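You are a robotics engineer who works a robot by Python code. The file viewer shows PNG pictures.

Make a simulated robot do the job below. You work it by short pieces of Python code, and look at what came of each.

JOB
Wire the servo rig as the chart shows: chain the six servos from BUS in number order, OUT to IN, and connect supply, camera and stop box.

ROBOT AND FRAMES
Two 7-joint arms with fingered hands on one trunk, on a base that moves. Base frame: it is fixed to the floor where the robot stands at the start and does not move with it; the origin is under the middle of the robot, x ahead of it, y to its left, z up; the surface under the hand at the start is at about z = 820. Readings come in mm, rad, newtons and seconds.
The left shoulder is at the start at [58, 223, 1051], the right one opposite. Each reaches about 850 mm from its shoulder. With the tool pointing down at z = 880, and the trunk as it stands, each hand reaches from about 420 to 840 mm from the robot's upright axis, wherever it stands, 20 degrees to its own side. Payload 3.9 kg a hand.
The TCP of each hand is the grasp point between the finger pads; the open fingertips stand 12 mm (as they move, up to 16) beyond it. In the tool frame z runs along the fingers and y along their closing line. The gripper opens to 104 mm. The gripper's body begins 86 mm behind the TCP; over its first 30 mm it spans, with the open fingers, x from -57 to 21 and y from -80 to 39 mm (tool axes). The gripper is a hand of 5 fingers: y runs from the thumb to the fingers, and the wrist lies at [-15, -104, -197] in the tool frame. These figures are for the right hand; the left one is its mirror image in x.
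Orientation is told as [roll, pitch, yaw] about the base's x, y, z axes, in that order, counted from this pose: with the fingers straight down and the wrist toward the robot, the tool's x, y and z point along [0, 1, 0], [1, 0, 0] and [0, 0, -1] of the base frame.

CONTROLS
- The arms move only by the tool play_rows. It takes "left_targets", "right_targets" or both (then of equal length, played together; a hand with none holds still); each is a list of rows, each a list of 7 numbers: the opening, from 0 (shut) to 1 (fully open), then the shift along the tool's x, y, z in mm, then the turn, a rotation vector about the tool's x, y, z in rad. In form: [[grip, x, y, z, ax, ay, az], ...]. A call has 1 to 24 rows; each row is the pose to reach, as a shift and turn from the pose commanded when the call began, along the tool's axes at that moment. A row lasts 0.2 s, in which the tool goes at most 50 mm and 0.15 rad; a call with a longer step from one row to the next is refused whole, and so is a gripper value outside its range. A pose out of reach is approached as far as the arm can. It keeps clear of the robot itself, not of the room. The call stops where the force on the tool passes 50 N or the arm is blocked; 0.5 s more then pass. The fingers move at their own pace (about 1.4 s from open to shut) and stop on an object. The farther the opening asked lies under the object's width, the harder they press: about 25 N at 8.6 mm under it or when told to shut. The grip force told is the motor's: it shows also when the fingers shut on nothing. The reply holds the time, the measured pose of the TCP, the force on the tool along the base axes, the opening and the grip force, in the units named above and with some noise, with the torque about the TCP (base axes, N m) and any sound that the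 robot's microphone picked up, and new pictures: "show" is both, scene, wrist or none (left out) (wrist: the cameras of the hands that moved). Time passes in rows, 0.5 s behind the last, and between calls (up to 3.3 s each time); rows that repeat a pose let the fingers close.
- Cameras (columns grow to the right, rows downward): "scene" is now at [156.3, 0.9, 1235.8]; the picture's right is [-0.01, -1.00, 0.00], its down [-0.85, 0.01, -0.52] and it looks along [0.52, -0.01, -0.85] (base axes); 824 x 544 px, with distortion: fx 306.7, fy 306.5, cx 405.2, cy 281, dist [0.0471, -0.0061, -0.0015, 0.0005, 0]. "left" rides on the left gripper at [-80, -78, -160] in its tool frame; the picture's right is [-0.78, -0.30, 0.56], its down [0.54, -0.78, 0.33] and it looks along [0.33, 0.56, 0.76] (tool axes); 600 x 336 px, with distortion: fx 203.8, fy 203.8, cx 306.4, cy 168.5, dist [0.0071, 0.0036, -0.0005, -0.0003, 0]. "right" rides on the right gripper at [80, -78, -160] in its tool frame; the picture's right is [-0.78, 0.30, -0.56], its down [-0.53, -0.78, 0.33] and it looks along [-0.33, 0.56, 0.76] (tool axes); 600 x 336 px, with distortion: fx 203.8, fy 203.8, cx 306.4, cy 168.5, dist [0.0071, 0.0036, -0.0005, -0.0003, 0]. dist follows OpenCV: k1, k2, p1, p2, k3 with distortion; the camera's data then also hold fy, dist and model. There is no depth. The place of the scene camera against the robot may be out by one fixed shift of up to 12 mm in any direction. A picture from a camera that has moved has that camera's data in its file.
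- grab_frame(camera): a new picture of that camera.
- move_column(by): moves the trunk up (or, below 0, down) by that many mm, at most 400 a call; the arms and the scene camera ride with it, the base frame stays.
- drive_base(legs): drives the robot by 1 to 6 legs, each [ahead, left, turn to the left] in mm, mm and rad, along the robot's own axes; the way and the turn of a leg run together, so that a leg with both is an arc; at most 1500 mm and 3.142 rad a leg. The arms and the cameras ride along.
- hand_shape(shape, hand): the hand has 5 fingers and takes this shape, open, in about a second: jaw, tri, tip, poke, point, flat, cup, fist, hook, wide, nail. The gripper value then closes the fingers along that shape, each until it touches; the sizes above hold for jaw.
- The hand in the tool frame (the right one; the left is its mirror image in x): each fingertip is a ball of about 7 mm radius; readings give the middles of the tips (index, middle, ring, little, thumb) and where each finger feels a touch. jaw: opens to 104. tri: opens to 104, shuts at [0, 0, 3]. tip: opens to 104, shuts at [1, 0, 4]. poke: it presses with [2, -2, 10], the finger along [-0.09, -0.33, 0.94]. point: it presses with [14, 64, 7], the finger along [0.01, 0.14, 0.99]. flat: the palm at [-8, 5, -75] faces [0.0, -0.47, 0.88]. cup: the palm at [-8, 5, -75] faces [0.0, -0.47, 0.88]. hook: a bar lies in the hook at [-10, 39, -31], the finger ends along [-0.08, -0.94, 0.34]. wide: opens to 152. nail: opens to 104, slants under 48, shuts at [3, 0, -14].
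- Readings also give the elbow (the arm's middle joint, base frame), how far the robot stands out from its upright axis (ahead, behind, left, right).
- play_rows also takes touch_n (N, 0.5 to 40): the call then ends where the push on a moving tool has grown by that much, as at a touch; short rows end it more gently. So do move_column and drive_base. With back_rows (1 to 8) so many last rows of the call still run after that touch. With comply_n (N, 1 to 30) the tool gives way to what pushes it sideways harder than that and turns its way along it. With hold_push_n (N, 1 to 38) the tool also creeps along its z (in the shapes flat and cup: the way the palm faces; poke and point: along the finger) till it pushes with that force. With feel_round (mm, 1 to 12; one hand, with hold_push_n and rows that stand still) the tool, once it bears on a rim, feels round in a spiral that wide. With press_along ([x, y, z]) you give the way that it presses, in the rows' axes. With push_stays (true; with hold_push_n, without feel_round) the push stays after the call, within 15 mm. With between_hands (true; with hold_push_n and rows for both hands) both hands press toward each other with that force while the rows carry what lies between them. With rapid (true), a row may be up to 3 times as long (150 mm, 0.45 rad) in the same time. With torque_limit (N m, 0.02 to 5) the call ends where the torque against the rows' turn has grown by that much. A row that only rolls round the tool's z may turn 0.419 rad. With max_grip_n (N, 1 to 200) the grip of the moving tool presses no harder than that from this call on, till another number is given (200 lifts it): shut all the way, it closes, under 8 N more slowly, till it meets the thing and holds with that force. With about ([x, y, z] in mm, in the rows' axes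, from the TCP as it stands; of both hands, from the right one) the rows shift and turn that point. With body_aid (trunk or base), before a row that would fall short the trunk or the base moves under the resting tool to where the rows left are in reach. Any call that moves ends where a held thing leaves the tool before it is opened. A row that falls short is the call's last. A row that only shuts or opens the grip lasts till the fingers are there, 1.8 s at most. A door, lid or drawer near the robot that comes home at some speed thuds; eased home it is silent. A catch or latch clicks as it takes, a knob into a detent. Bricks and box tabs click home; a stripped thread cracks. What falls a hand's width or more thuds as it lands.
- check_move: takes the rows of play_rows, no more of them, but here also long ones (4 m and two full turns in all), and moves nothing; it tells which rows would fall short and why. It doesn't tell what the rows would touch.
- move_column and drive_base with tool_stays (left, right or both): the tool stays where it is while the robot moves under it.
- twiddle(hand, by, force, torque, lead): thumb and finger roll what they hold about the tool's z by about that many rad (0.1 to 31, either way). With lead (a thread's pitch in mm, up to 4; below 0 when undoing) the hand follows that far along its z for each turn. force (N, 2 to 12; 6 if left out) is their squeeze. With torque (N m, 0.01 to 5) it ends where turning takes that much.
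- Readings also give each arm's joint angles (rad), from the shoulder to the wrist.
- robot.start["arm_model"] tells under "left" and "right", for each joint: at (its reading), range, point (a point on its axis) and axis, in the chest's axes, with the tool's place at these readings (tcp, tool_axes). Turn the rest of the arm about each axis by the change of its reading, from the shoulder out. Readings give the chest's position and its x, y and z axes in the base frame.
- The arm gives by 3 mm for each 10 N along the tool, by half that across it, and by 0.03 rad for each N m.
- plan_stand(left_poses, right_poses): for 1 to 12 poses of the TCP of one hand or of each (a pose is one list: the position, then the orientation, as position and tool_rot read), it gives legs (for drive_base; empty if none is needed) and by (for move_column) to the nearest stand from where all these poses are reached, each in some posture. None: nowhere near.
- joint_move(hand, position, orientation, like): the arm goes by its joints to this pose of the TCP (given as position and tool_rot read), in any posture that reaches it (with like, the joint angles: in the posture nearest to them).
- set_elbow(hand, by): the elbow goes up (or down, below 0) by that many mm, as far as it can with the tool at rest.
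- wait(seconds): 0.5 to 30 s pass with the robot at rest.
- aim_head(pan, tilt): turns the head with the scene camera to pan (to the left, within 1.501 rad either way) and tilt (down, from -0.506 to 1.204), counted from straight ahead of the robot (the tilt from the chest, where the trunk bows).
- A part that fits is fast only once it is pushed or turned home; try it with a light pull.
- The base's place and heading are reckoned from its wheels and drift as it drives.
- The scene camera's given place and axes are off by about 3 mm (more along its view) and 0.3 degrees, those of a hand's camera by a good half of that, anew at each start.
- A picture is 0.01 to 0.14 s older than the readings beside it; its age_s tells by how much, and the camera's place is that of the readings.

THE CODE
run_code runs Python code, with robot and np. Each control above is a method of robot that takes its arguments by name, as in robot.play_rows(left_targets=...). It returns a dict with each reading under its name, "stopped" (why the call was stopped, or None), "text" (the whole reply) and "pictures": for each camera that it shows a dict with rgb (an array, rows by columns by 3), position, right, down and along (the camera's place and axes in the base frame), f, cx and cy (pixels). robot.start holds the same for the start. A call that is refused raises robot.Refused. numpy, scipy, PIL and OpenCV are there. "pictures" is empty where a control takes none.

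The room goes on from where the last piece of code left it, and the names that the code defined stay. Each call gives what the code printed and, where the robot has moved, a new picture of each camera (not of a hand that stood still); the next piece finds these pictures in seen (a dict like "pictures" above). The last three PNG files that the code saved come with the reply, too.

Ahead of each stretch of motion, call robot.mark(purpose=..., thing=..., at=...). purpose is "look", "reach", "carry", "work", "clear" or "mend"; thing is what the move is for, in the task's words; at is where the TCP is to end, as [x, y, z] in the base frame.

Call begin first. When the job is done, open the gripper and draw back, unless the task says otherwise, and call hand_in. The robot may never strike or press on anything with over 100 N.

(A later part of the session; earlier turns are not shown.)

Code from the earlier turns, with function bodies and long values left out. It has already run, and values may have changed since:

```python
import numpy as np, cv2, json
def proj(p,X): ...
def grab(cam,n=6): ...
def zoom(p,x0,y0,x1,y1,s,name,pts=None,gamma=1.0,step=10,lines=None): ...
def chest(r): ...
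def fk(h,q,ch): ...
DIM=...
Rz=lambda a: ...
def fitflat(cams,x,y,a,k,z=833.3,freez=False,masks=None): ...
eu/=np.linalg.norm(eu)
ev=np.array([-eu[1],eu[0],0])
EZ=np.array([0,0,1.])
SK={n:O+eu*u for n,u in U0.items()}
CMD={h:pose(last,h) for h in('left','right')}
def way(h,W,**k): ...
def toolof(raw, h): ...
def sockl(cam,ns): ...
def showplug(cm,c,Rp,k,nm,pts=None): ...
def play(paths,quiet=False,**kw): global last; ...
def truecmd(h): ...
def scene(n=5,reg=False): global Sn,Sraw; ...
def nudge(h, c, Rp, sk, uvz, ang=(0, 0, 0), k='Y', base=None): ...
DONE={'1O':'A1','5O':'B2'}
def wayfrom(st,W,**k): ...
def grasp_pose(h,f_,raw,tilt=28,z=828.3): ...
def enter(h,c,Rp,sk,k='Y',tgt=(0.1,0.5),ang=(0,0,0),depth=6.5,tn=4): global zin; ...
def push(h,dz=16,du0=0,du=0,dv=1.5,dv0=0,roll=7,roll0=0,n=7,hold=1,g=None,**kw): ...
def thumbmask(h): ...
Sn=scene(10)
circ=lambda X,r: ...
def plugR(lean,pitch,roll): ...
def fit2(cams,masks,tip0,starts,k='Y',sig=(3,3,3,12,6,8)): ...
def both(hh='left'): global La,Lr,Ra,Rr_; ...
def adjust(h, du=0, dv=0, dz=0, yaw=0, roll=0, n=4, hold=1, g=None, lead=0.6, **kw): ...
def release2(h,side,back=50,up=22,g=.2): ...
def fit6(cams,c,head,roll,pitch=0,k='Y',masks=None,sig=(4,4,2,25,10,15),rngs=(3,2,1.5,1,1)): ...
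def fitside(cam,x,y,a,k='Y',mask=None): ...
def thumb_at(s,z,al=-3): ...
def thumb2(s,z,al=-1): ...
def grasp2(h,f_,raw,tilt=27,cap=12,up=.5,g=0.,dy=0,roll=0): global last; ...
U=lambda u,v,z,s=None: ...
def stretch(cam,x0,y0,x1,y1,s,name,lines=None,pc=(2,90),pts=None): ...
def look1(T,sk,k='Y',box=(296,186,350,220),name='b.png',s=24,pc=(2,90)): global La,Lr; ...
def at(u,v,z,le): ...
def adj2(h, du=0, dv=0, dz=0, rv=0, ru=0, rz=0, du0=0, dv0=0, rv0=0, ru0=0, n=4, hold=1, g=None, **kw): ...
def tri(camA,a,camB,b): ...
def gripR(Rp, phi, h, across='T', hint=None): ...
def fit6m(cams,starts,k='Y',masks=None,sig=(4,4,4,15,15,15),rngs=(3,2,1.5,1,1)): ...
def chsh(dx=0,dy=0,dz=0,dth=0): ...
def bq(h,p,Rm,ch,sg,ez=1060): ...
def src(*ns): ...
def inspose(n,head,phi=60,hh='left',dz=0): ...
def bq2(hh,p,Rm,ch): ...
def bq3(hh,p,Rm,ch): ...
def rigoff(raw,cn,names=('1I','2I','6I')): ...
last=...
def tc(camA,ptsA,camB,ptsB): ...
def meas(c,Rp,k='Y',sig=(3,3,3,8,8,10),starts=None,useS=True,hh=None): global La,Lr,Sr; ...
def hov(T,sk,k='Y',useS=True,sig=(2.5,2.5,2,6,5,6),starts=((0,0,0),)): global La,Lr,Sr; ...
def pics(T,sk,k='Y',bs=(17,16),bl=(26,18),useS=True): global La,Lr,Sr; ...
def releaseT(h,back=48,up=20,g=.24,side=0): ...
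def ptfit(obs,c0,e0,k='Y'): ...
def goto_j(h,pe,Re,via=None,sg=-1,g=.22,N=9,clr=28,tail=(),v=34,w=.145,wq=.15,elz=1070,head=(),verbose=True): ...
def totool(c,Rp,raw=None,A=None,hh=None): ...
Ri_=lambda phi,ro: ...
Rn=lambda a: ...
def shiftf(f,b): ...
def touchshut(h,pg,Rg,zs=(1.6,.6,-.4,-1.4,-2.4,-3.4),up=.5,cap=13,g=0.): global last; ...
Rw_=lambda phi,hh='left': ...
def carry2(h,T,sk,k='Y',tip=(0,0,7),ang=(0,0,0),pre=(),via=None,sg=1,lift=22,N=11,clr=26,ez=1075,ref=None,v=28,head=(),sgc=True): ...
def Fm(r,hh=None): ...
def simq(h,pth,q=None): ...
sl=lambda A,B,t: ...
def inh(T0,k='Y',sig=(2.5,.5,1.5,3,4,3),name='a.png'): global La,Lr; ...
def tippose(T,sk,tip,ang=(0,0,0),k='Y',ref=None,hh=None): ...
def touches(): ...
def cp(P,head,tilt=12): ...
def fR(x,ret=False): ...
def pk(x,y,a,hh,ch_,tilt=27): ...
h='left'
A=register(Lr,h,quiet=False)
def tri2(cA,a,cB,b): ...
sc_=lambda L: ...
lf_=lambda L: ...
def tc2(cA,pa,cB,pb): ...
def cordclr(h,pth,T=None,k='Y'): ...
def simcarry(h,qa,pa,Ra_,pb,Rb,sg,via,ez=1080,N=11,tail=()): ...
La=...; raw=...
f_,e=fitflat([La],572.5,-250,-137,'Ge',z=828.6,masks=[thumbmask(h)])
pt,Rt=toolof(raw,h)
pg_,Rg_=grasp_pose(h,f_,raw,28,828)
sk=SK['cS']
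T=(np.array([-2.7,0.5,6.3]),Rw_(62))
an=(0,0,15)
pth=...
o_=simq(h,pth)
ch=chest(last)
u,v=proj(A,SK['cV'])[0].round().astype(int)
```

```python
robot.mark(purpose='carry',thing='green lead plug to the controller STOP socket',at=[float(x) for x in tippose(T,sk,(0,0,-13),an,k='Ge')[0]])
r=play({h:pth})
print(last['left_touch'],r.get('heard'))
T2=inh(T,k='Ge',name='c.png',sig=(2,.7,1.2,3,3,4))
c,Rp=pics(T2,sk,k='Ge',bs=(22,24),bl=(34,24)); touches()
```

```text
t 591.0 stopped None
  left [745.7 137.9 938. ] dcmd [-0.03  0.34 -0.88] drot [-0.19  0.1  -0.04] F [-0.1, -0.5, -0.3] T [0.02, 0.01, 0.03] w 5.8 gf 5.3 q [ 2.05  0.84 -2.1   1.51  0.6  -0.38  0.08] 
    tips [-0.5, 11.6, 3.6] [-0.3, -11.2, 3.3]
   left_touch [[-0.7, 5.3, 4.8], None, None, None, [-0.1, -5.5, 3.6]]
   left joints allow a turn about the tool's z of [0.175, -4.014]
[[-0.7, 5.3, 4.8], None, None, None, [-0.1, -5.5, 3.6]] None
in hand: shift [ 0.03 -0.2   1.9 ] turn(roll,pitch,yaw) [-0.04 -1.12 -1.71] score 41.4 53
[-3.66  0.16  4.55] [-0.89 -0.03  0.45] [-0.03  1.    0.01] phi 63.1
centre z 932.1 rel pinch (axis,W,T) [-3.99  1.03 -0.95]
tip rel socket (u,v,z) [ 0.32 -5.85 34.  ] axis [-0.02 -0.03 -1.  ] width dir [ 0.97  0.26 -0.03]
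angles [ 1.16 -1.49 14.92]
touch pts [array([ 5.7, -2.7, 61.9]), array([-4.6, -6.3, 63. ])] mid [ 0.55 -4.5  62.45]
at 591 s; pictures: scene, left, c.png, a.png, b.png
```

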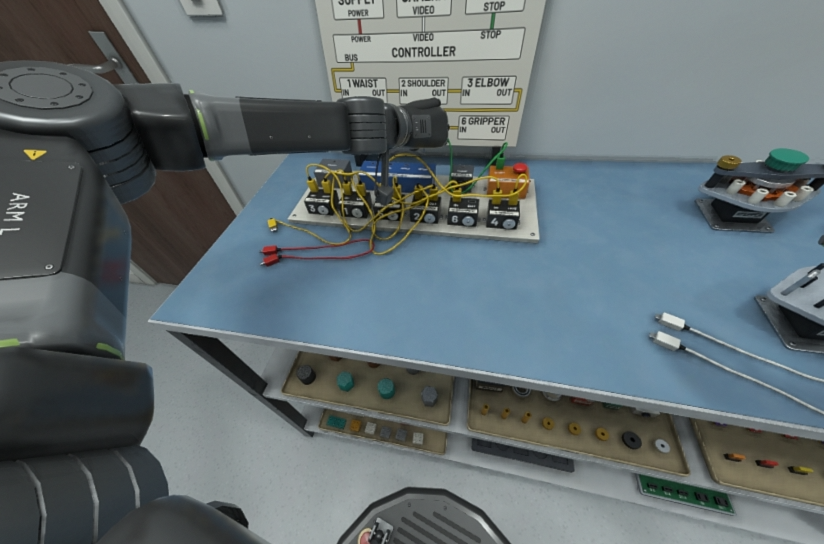

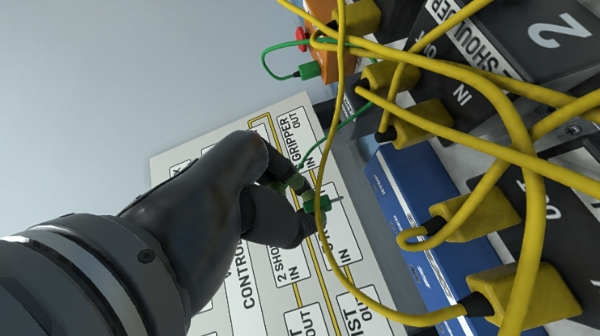

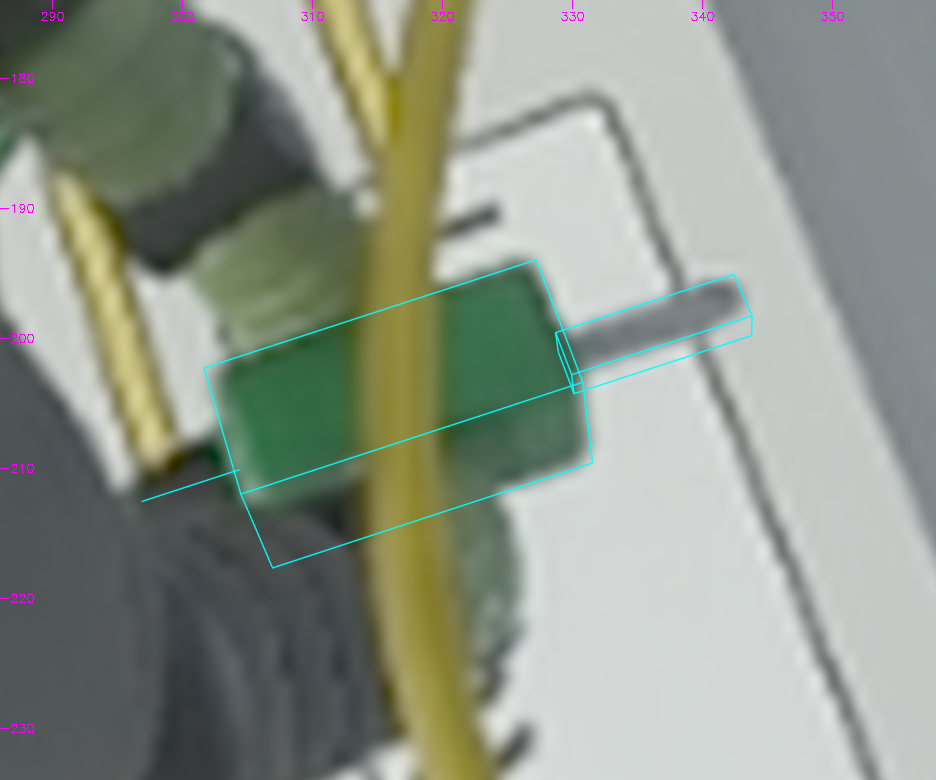

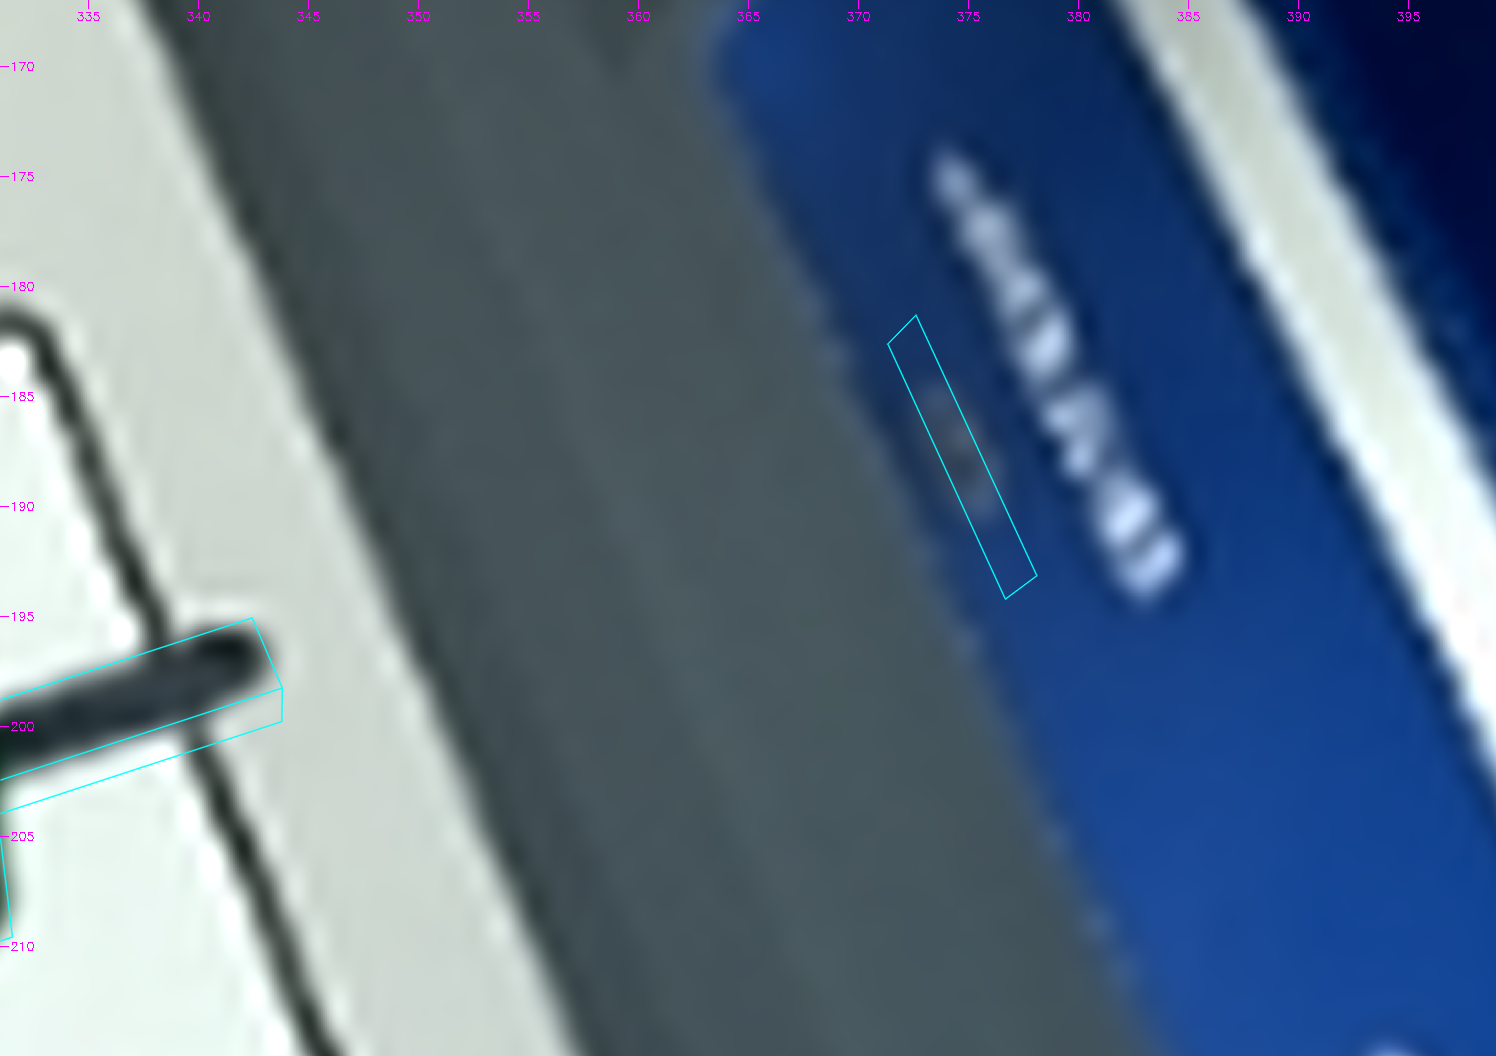

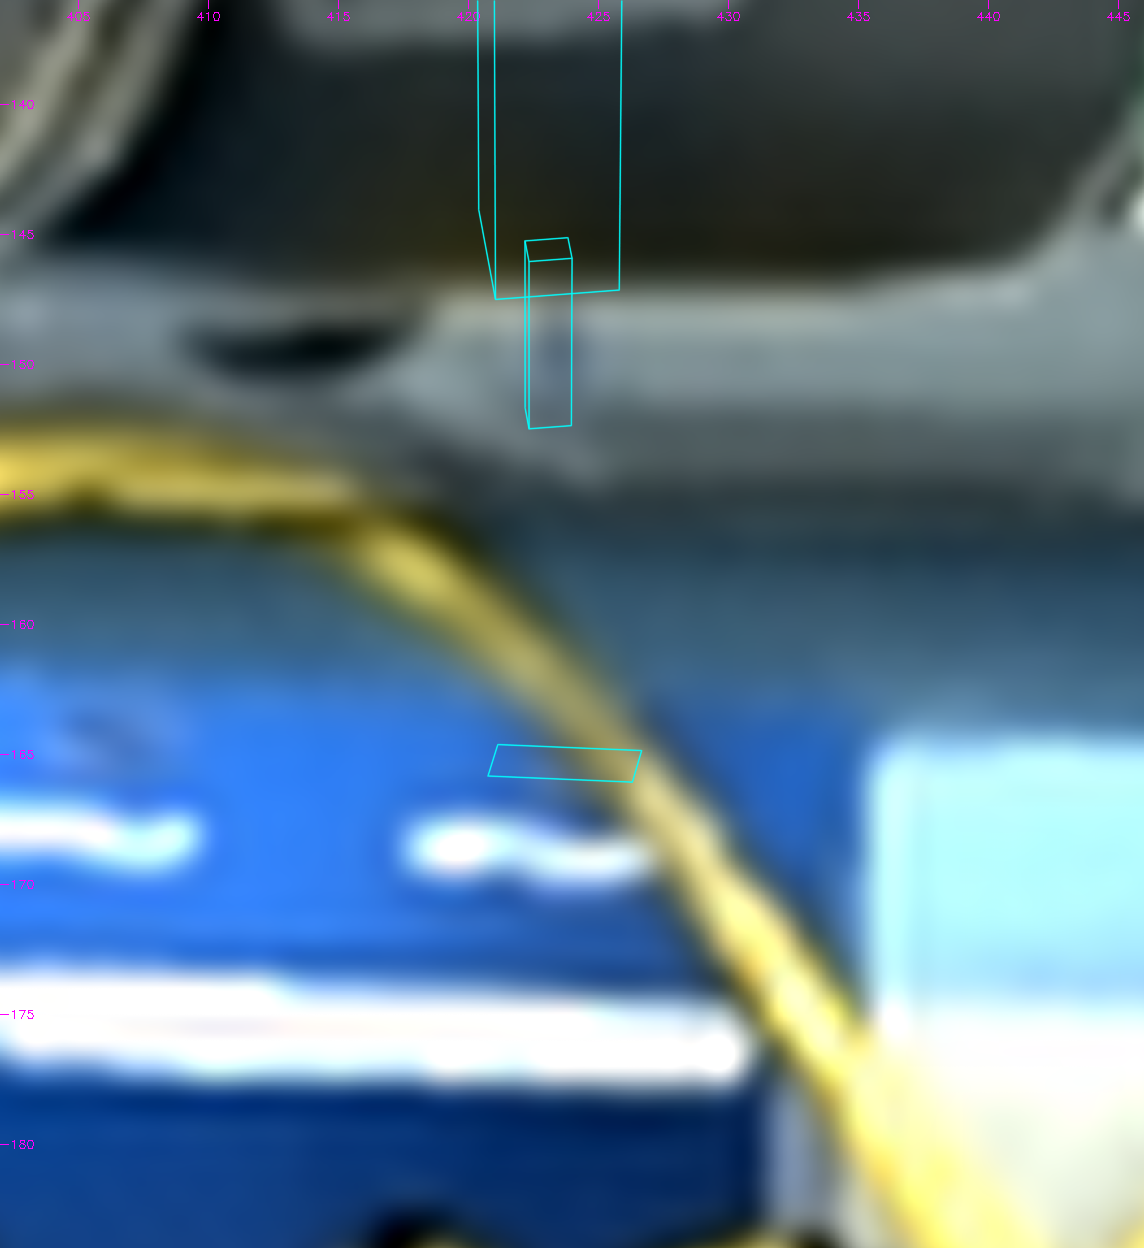

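```python
T=T2; CMD[h]=(truecmd(h),CMD[h][1])
a1=nudge(h,c,Rp,sk,(-0.4,-0.4,6),(-1.2,0.8,0),k='Ge')
pth=way(h,[a1],v=10,w=.08)
r=play({h:pth+[pth[-1]]},touch_n=4)
T2=inh(T,k='Ge',name='c.png',sig=(1.5,.5,1.,3,3,3))
c,Rp=pics(T2,sk,k='Ge',bs=(16,16),bl=(26,18)); touches()
```

```text
t 592.9 stopped None
  left [749.6 140.2 910.4] dcmd [-0.7  -0.04 -0.38] drot [-0.14 -0.    0.08] F [0.0, -0.6, 0.0] T [0.0, -0.05, 0.02] w 8.5 gf 5.2 q [ 1.92  0.86 -2.    1.49  0.45 -0.38  0.15] 
    tips [-1.4, 9.4, 3.6] [-0.3, -12.2, 2.8]
   left_touch [[-1.1, 5.3, 4.2], None, None, None, [-0.3, -5.8, 3.5]]
   left joints allow a turn about the tool's z of [0.349, -4.014]
in hand: shift [-0.63 -0.22  0.22] turn(roll,pitch,yaw) [ 1.56  0.25 -2.45] score 40.2 56
[-3.18 -0.26  4.08] [-0.89 -0.07  0.46] [-0.08  1.    0.01] phi 62.8
centre z 904.9 rel pinch (axis,W,T) [-3.42  1.29 -1.19]
tip rel socket (u,v,z) [-1.28 -1.56  6.85] axis [-0.04 -0.02 -1.  ] width dir [ 0.97  0.23 -0.05]
angles [ 2.5  -1.01 13.25]
touch pts [array([ 4.6,  1. , 34.4]), array([-6.1, -2.2, 35.2])] mid [-0.75 -0.6  34.8 ]
at 593 s; pictures: scene, left, c.png, a.png, b.png
```

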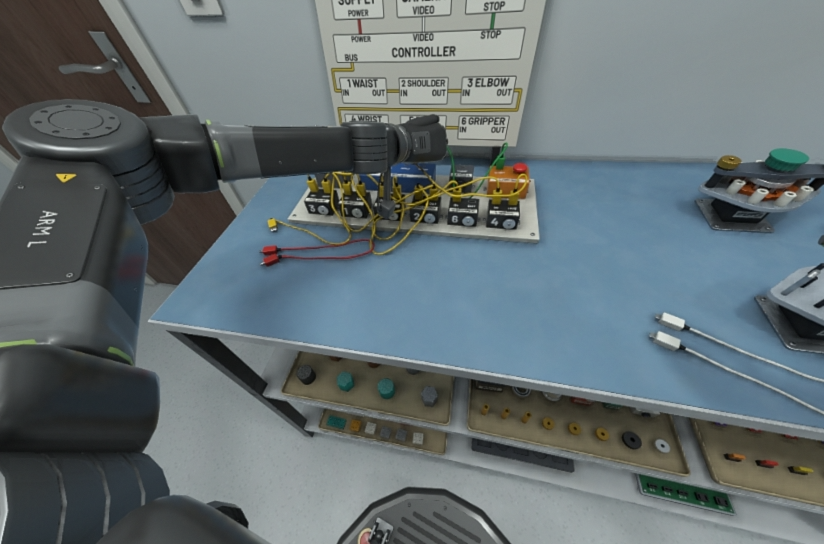

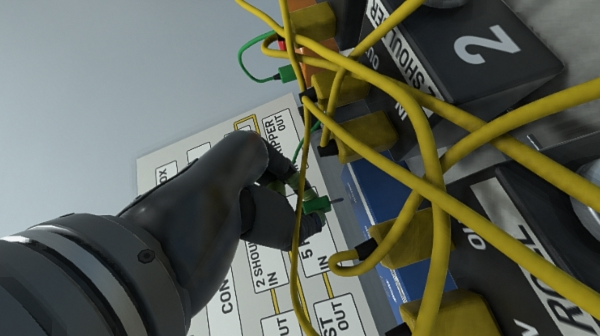

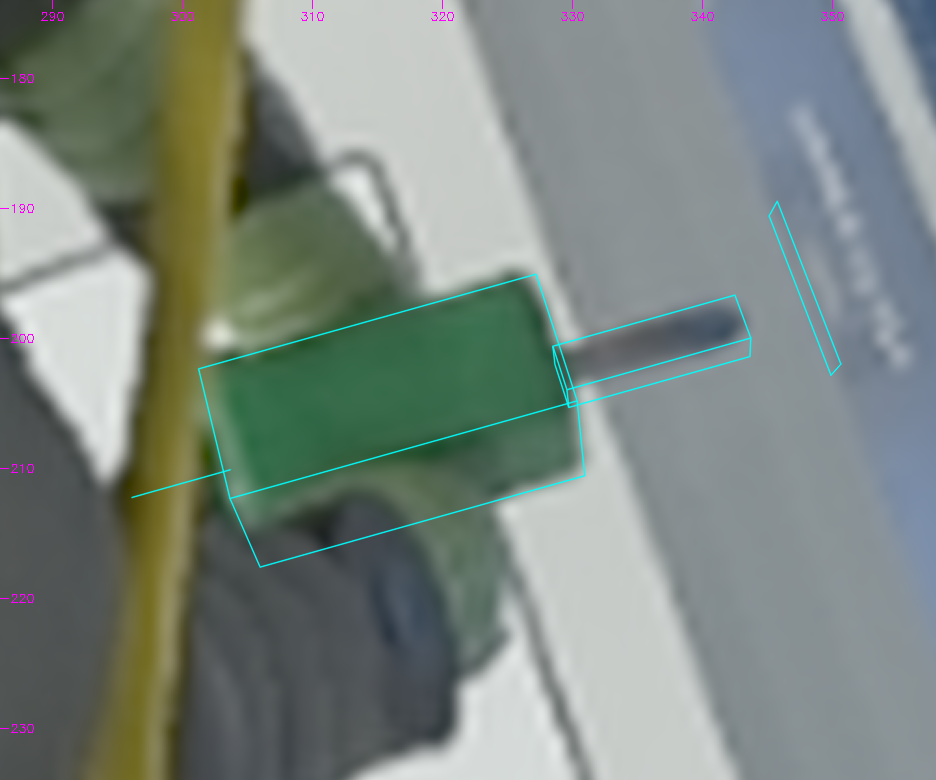

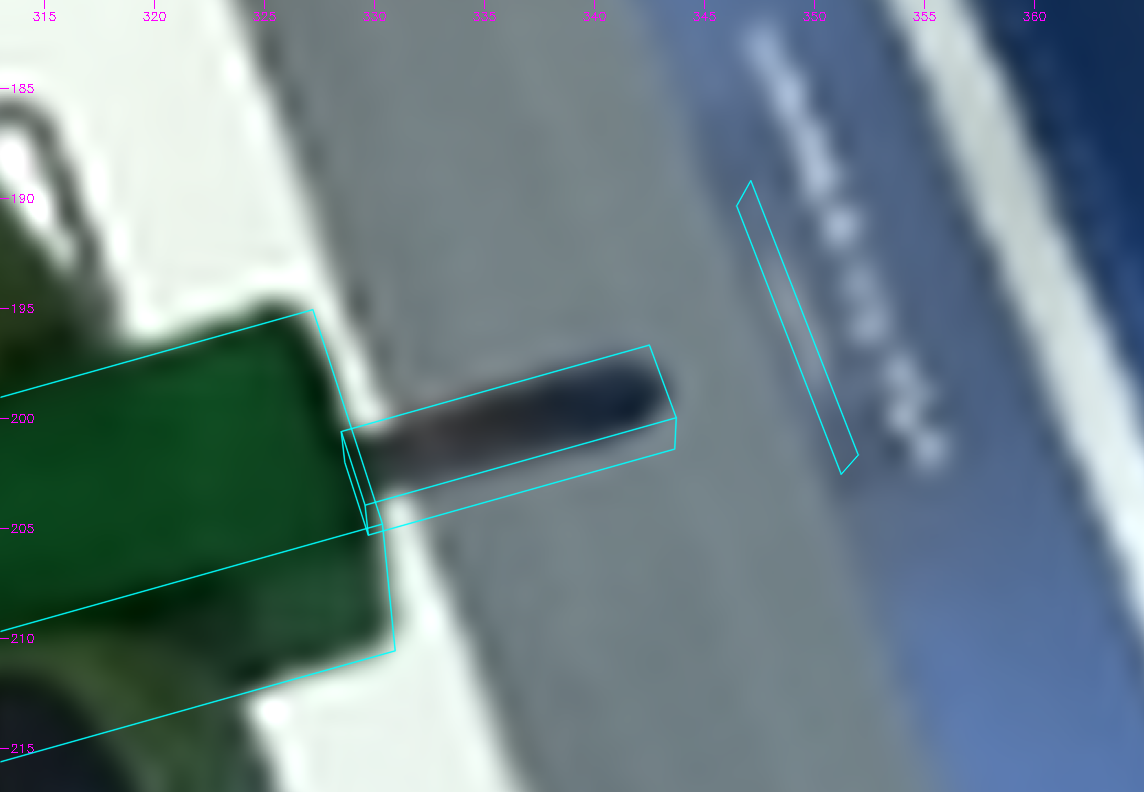

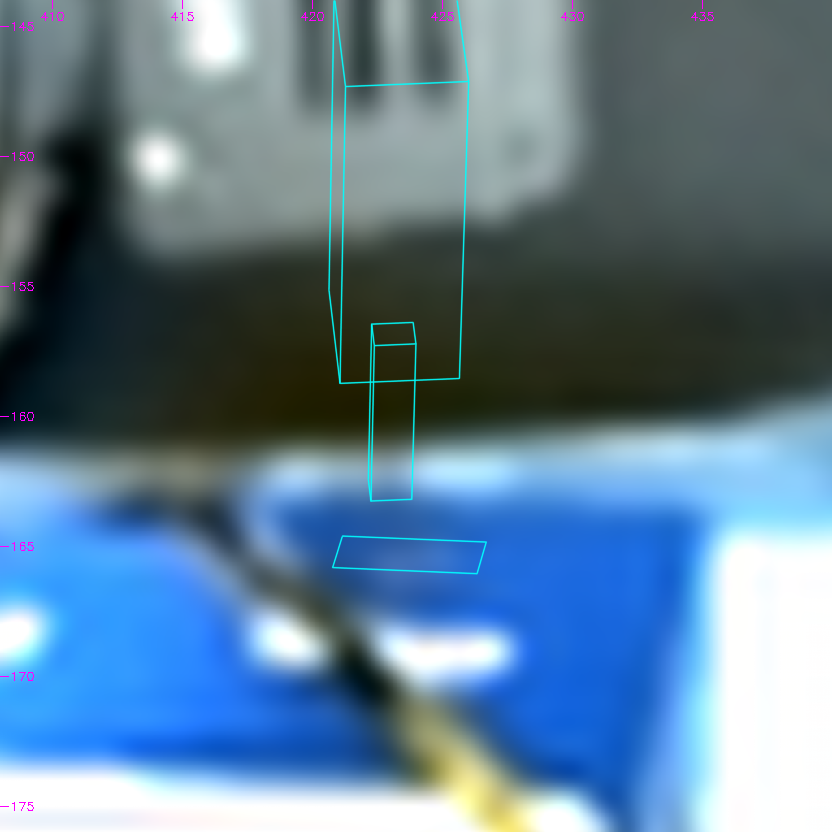

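```python
T=T2
robot.mark(purpose='work',thing='push the green plug into the controller STOP socket',at=[float(x) for x in tippose(T,sk,(0,0,-13),an,k='Ge')[0]])
enter(h,c,Rp,sk,k='Ge',tgt=(-0.5,-0.7),ang=(-2,0.5,0),depth=8,tn=2.5)
Fm(last); touches()
c,Rp=pics(T,sk,k='Ge',bs=(16,16),bl=(30,20),useS=False)
```

```text
t 595.0 stopped stopped in row 7 (left hand): the force on the tool changed by as much as was asked; the commanded pose now lies on the row's line, as far along as the tool got
  left [750.4 140.4 899.3] dcmd [0. 0. 0.] drot [0. 0. 0.] F [-1.0, -0.4, 0.6] T [0.02, 0.03, 0.03] w 7.7 gf 7.6 q [ 1.85  0.87 -1.93  1.49  0.38 -0.36  0.19] 
    tips [-1.4, 9.4, 3.6] [-0.3, -12.2, 2.8]
   left_touch [[-1.1, 6.1, 3.9], None, None, None, [0.4, -6.0, 3.0]]
   left joints allow a turn about the tool's z of [0.349, -4.014]
   stopped in row 7 (left hand) the force on the tool changed by as much as was asked; the commanded pose now lies on the row's line, as far along as the tool got
moved [ -0.     0.82 -11.1 ] -> tip z about -4.2
F uvz [ 0.1 -1.1  0.6] heard None
touch pts [array([ 5.5,  1.7, 23.7]), array([-6.2, -1.5, 24.7])] mid [-0.35  0.1  24.2 ]
tip rel socket (u,v,z) [-1.04 -0.87 -4.46] axis [-0.01 -0.01 -1.  ] width dir [ 0.97  0.23 -0.02]
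angles [ 0.86 -0.64 13.22]
at 595 s; pictures: scene, left, a.png
```

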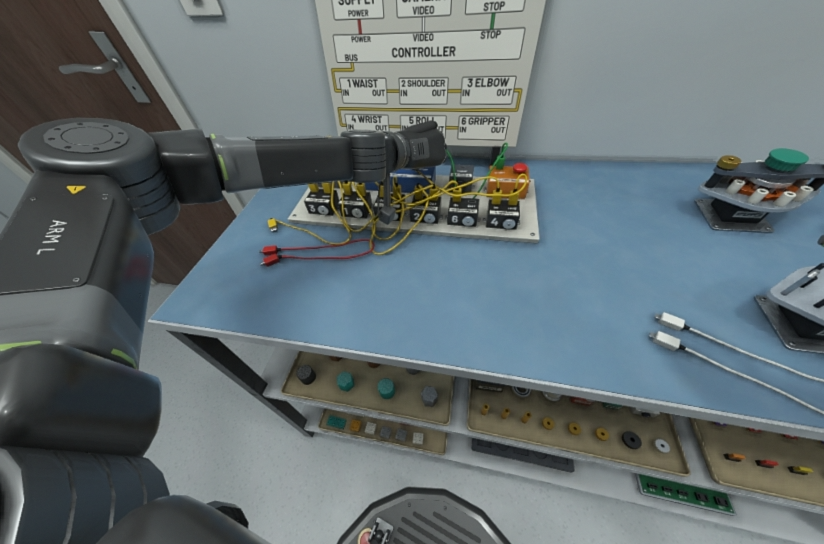

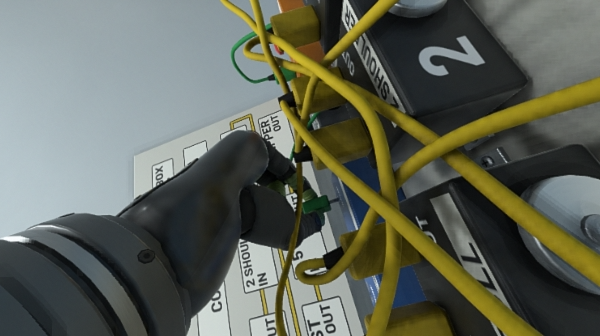

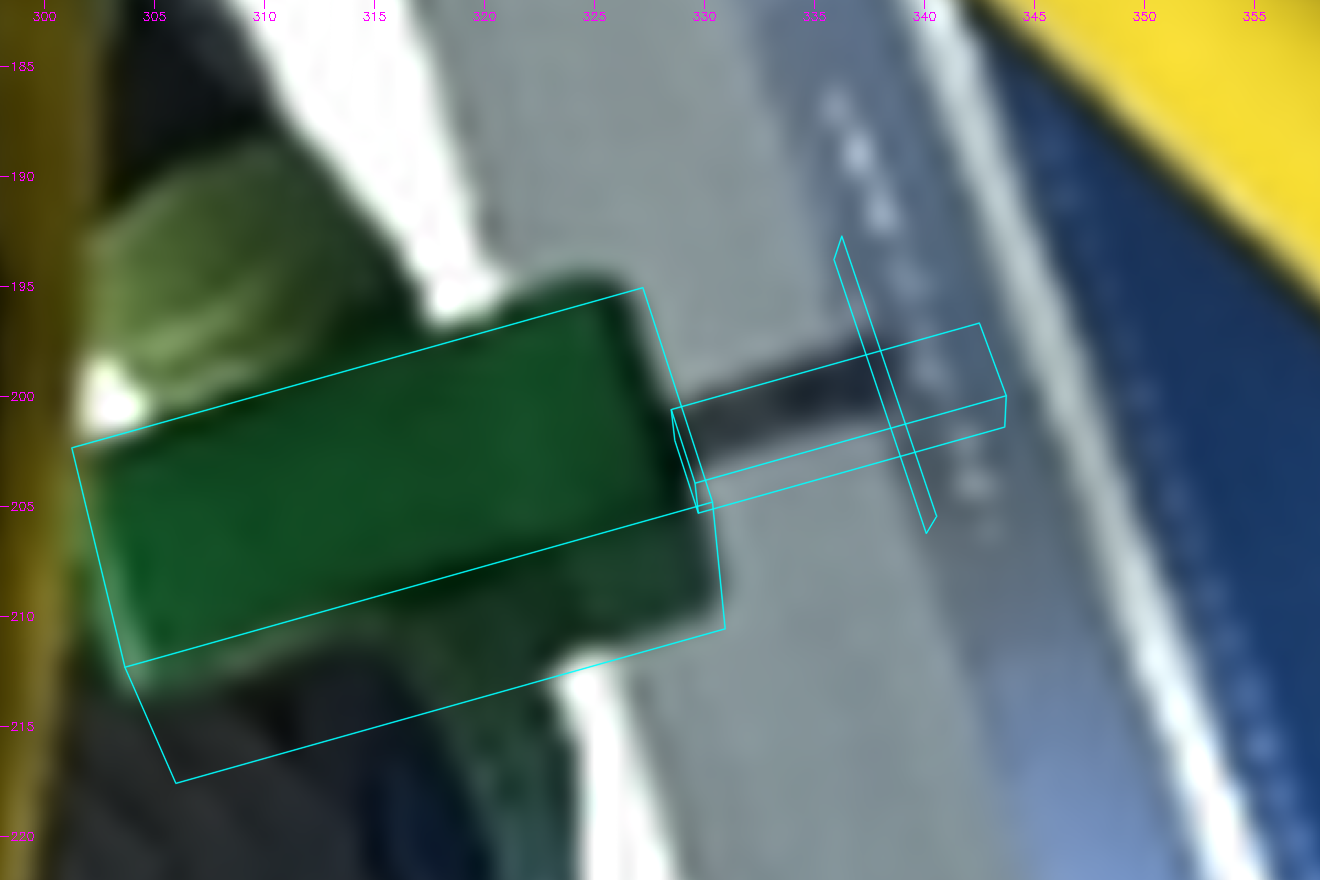

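```python
r=push(h,dz=18,du=-1.0,dv=1.2,roll=4,n=8)
Fm(r); touches()
c,Rp=pics(T,sk,k='Ge',bs=(16,16),bl=(34,24),useS=False)
```

```text
t 597.0 stopped None
  left [749.6 139.9 889.5] dcmd [-2.14 -2.16  8.35] drot [-0.22 -0.86 -0.18] F [-2.8, 0.7, 10.7] T [-0.06, -0.06, 0.03] w 5.4 gf 12.1 q [ 1.72  0.9  -1.8   1.47  0.26 -0.33  0.27] 
    tips [-1.9, 8.9, 3.8] [5.9, -9.4, 1.6]
   left_touch [[-1.2, 6.9, 3.7], None, None, None, [5.3, -4.4, 1.9]]
   left joints allow a turn about the tool's z of [0.349, -4.189]
F uvz [-1.4 -2.5 10.7] heard None
touch pts [array([ 6.8,  0.8, 14.4]), array([-5.2, -0.8, 19.5])] mid [ 0.8   0.   16.95]
tip rel socket (u,v,z) [  1.92  -0.28 -14.21] axis [ 0.06  0.   -1.  ] width dir [0.97 0.23 0.06]
angles [-3.51  0.15 13.1 ]
at 597 s; pictures: scene, left, a.png
```

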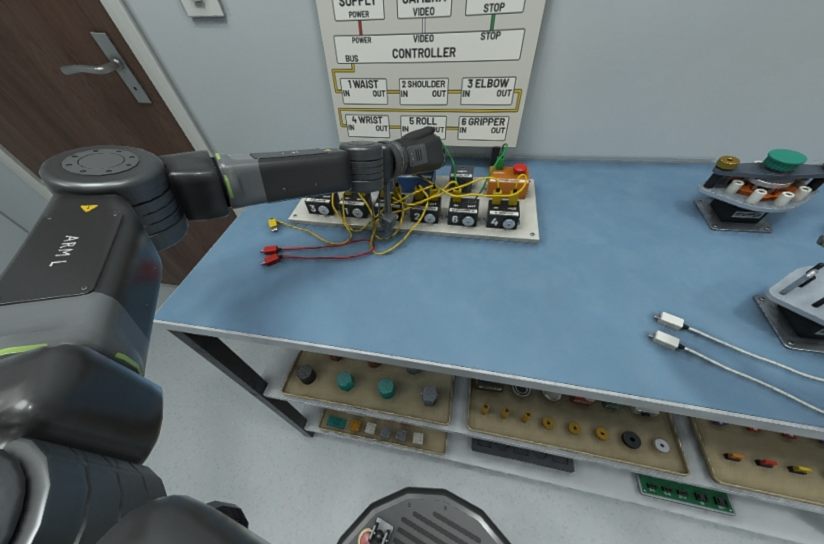

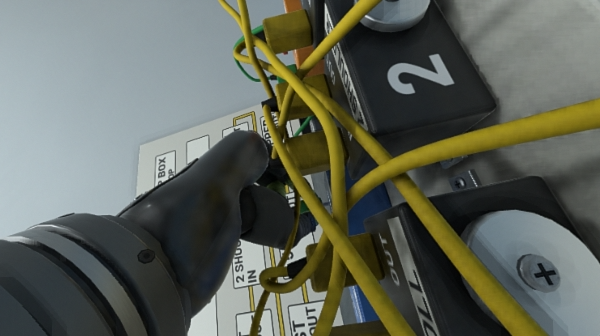

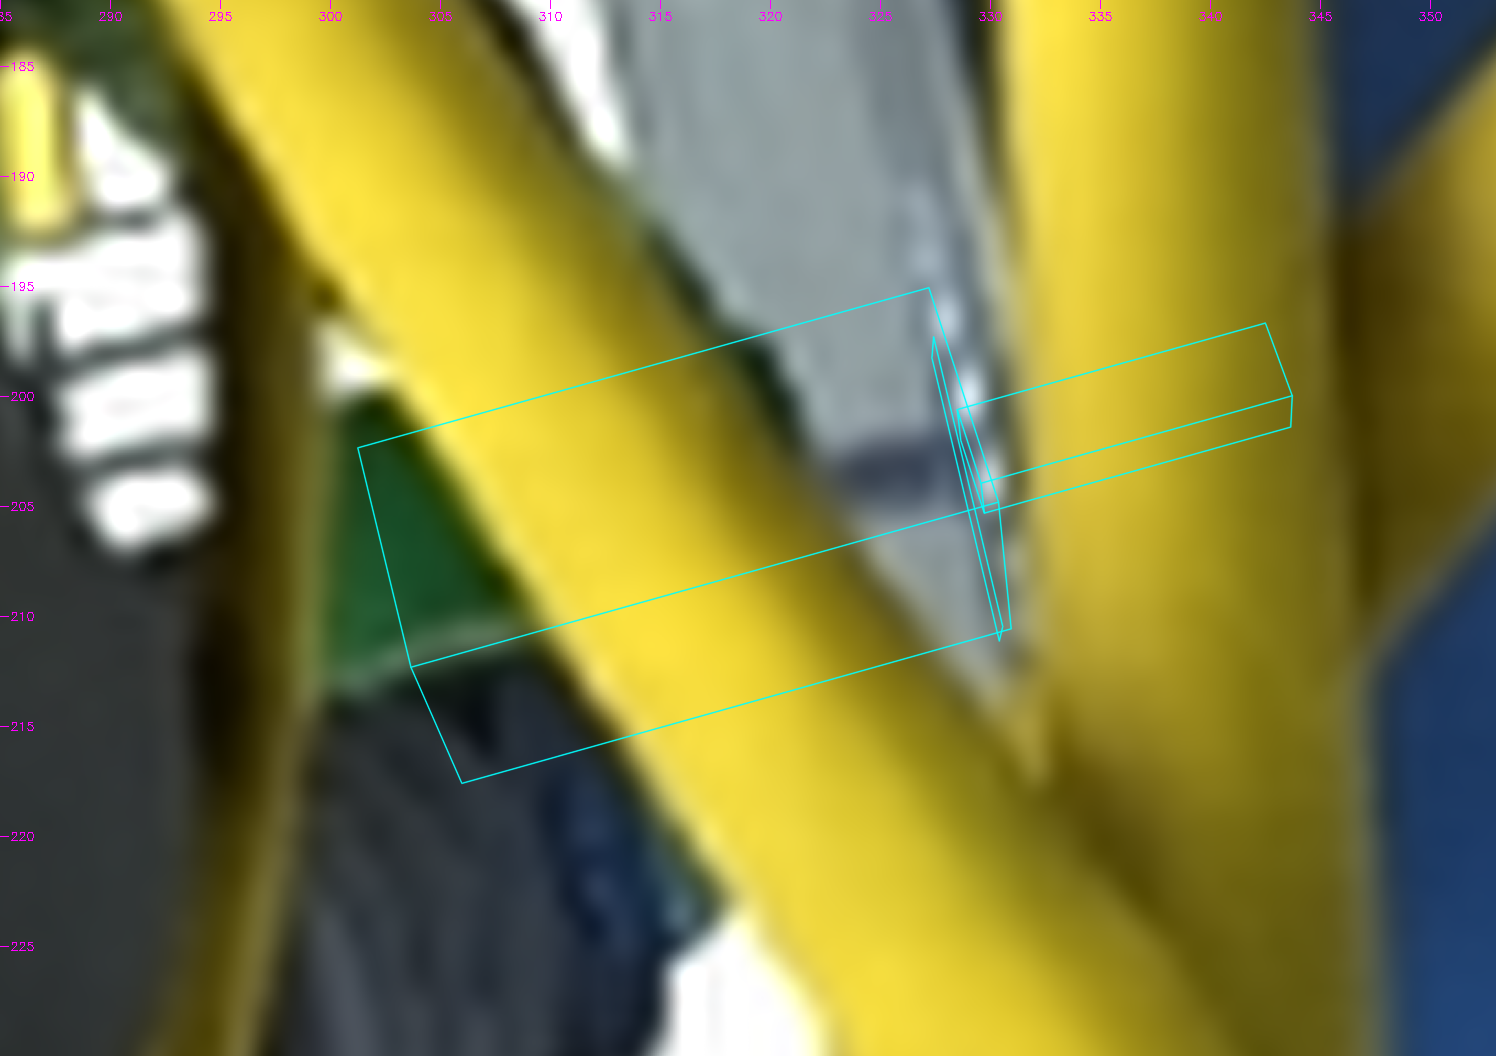

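```python
r=adj2(h,du0=-3,dv0=-1.1,dz=2.5,rv=-2,n=4)
Fm(r); touches()
c,Rp=pics(T,sk,k='Ge',bs=(16,16),bl=(34,24),useS=False)
```

```text
t 598.1 stopped None
  left [748.9 142.  887.5] dcmd [-1.23 -2.96  8.38] drot [-0.29 -0.65 -0.15] F [-0.8, -3.3, 10.9] T [-0.07, -0.08, -0.02] w 5.0 gf 11.8 q [ 1.68  0.91 -1.75  1.47  0.23 -0.32  0.3 ] 
    tips [-1.3, 9.8, 4.2] [6.0, -8.3, 2.0]
   left_touch [[-0.1, 7.5, 3.8], None, None, None, [4.9, -3.8, 2.0]]
   left joints allow a turn about the tool's z of [0.349, -4.363]
moved [-2.21 -0.17 -2.  ] F uvz [ 3.01 -1.57 10.9 ]
F uvz [ 3.  -1.6 10.9] heard None
touch pts [array([ 4.9,  1.4, 13.6]), array([-6.9, -0.9, 17. ])] mid [-1.    0.25 15.3 ]
tip rel socket (u,v,z) [  7.99  -0.44 -16.08] axis [ 0.11  0.   -0.99] width dir [0.98 0.18 0.11]
angles [-6.25  0.11 10.7 ]
at 598 s; pictures: scene, a.png
```

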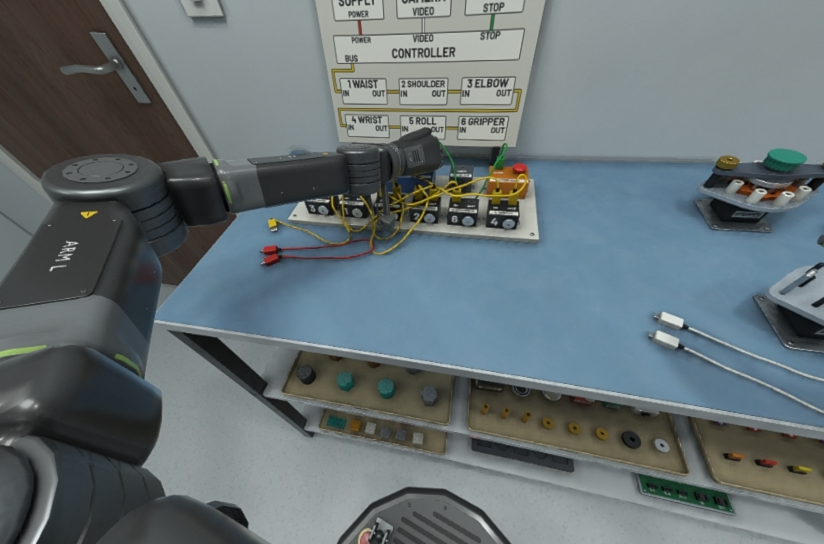

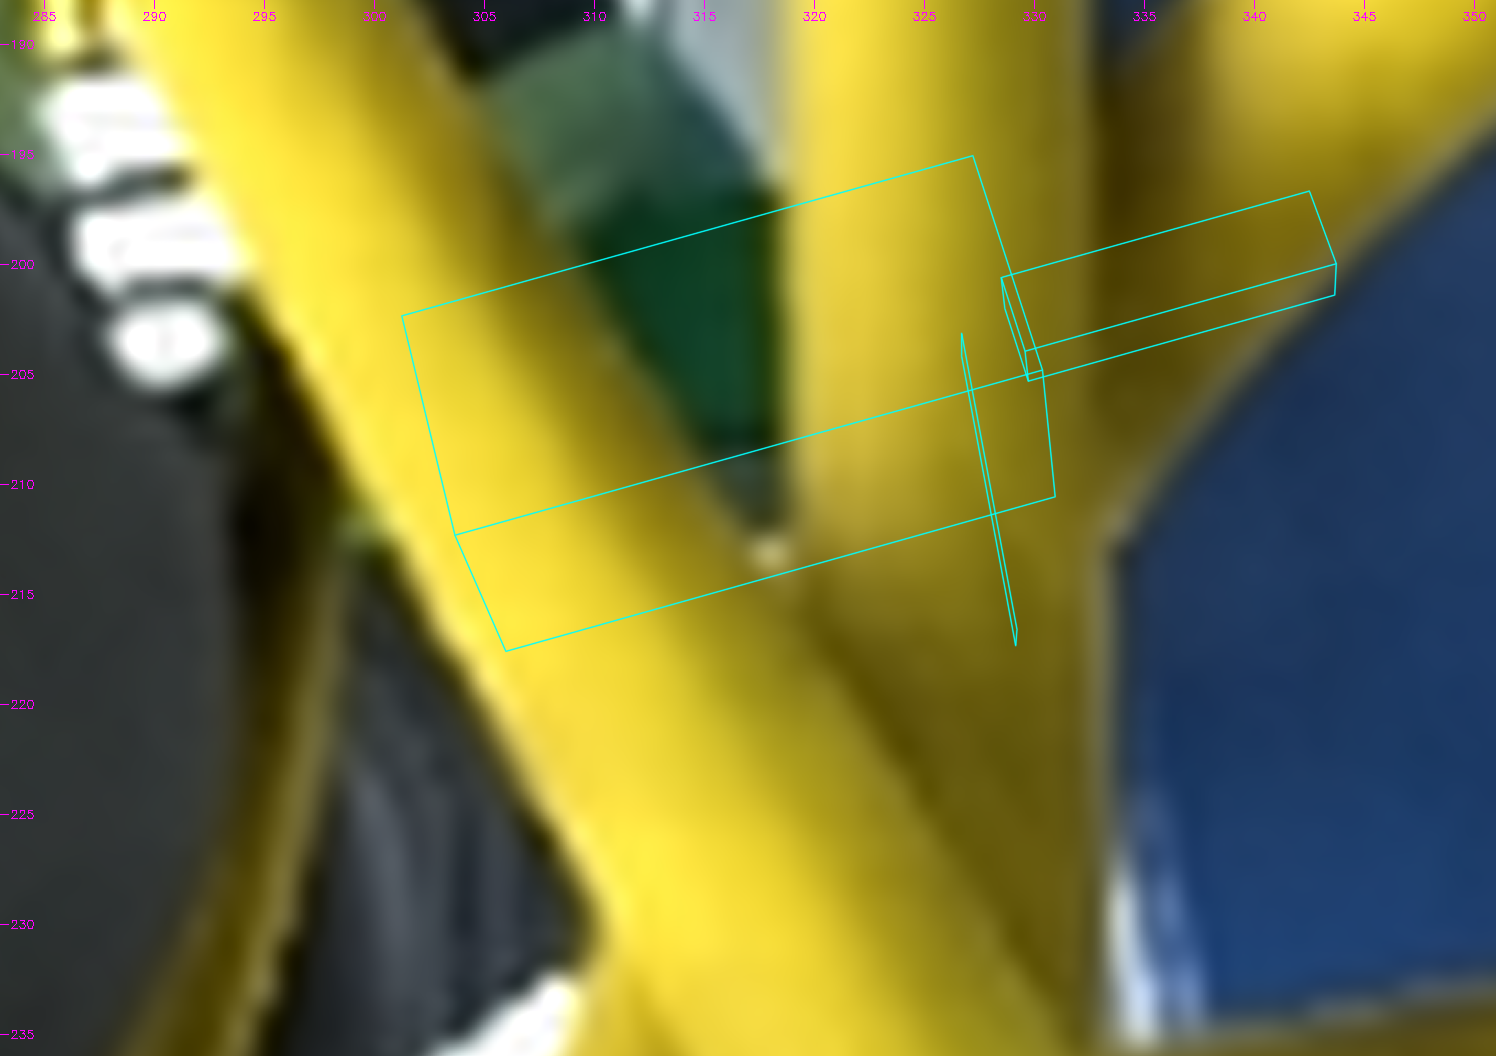

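```python
r=adj2(h,du=-0.3,dv=0,dz=5,rv=-1,n=4)
Fm(r); touches()
Lr=grab(h,5); zoom(Lr,270,160,360,240,12,'a.png',gamma=.7)
```

```text
t 599.3 stopped None
  left [748.7 141.8 882.2] dcmd [-1.45 -3.37  8.52] drot [-0.33 -0.59 -0.2 ] F [-1.5, -1.9, 10.6] T [-0.02, -0.07, -0.01] w 4.9 gf 11.9 q [ 1.65  0.92 -1.72  1.47  0.2  -0.3   0.32] 
    tips [-1.3, 9.8, 4.2] [6.0, -8.3, 2.0]
   left_touch [[0.1, 7.6, 3.6], None, None, None, [4.9, -3.1, 1.4]]
   left joints allow a turn about the tool's z of [0.349, -4.363]
   heard snap
moved [ 0.15 -0.24 -5.3 ] F uvz [ 1.48 -1.91 10.6 ]
F uvz [ 1.5 -1.9 10.6] heard snap
touch pts [array([5.2, 1.1, 8.7]), array([-6. , -1.5, 12. ])] mid [-0.4  -0.2  10.35]
at 599 s; pictures: scene, left, a.png
```

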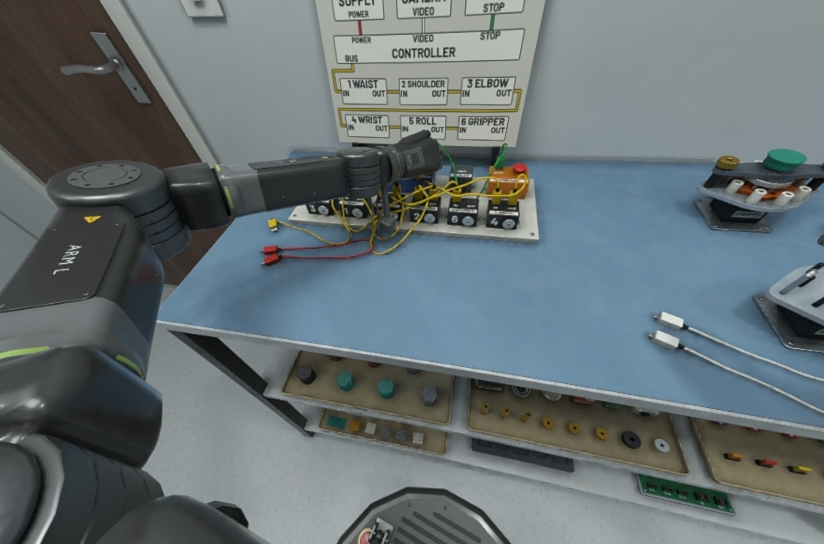

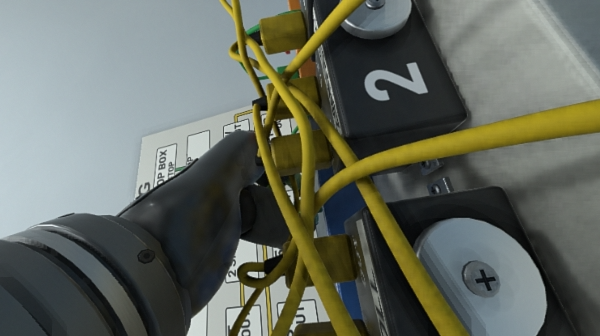

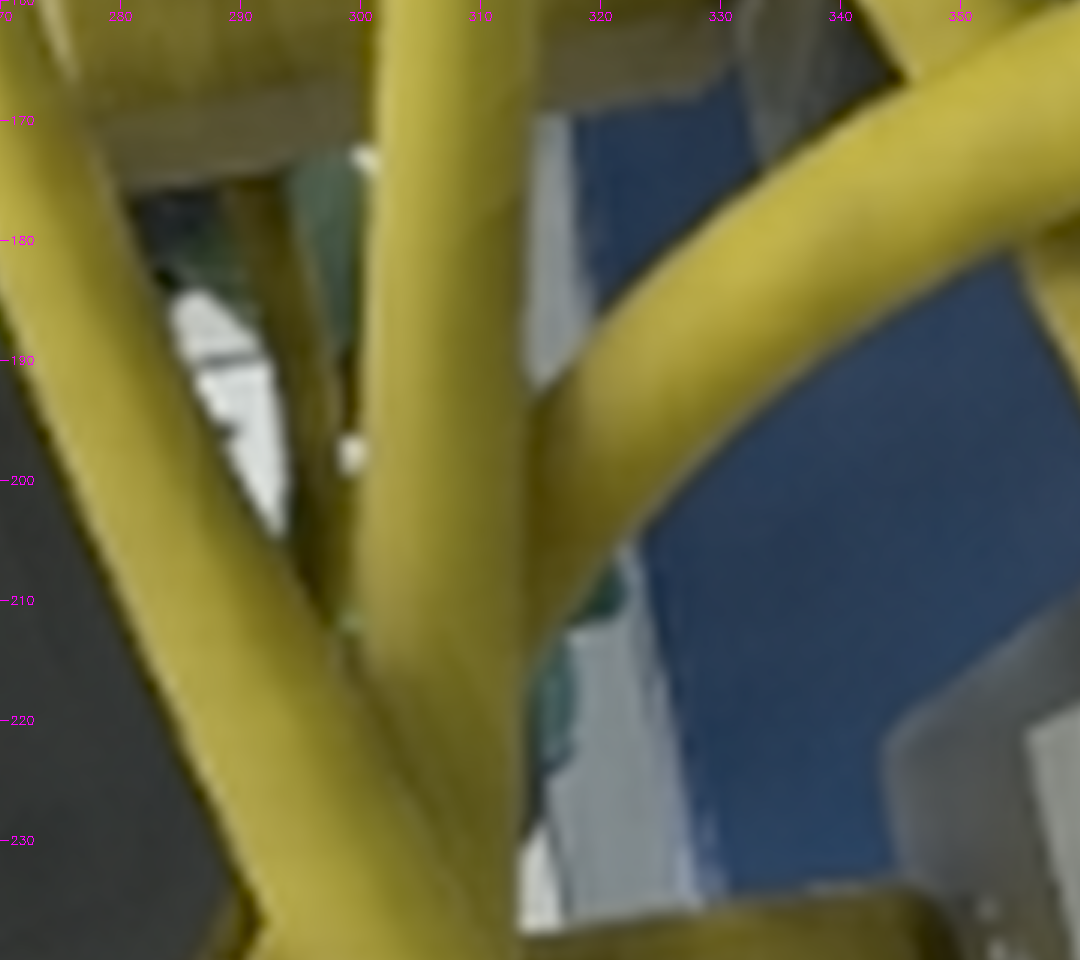

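```python
DONE['cS']='G2'
rows,end=release2(h,0,back=40,up=70,g=.16)
rows=[(p,R_,min(g_,.16) if i!=1 else .11) for i,(p,R_,g_) in enumerate(rows)]
q_=rows[-1][0]; bk=-(ev*np.cos(np.radians(15))-eu*np.sin(np.radians(15)))
end=(q_+bk*38+EZ*68,end[1],.24)
pth=rows+wayfrom(rows[-1],[(q_+bk*14+EZ*16,end[1],.18),end],v=16,rnd=8)
robot.mark(purpose='clear',thing='green plug in the controller',at=[float(x) for x in end[0]])
r=play({h:pth},touch_n=16)
print(r.get('heard'))
scene(8); zoom(Sn,370,130,550,260,6,'a.png',gamma=.8)
Lr=grab(h,5); zoom(Lr,260,0,560,330,3.4,'b.png',gamma=.7,step=20)
```

```text
t 603.6 stopped None
  left [711.5 124.8 955.6] dcmd [-0.7  0.7  1.9] drot [-0.22 -0.2  -0.08] F [0.4, 0.1, 1.5] T [0.0, -0.01, 0.01] w 22.9 gf 0.1 q [ 1.89  0.99 -1.83  1.7   0.45 -0.45  0.18] 
    tips [-0.3, 19.1, 4.1] [0.3, -19.5, 3.1]
   left joints allow a turn about the tool's z of [0.349, -4.363]
None
at 604 s; pictures: scene, left, a.png, b.png
```

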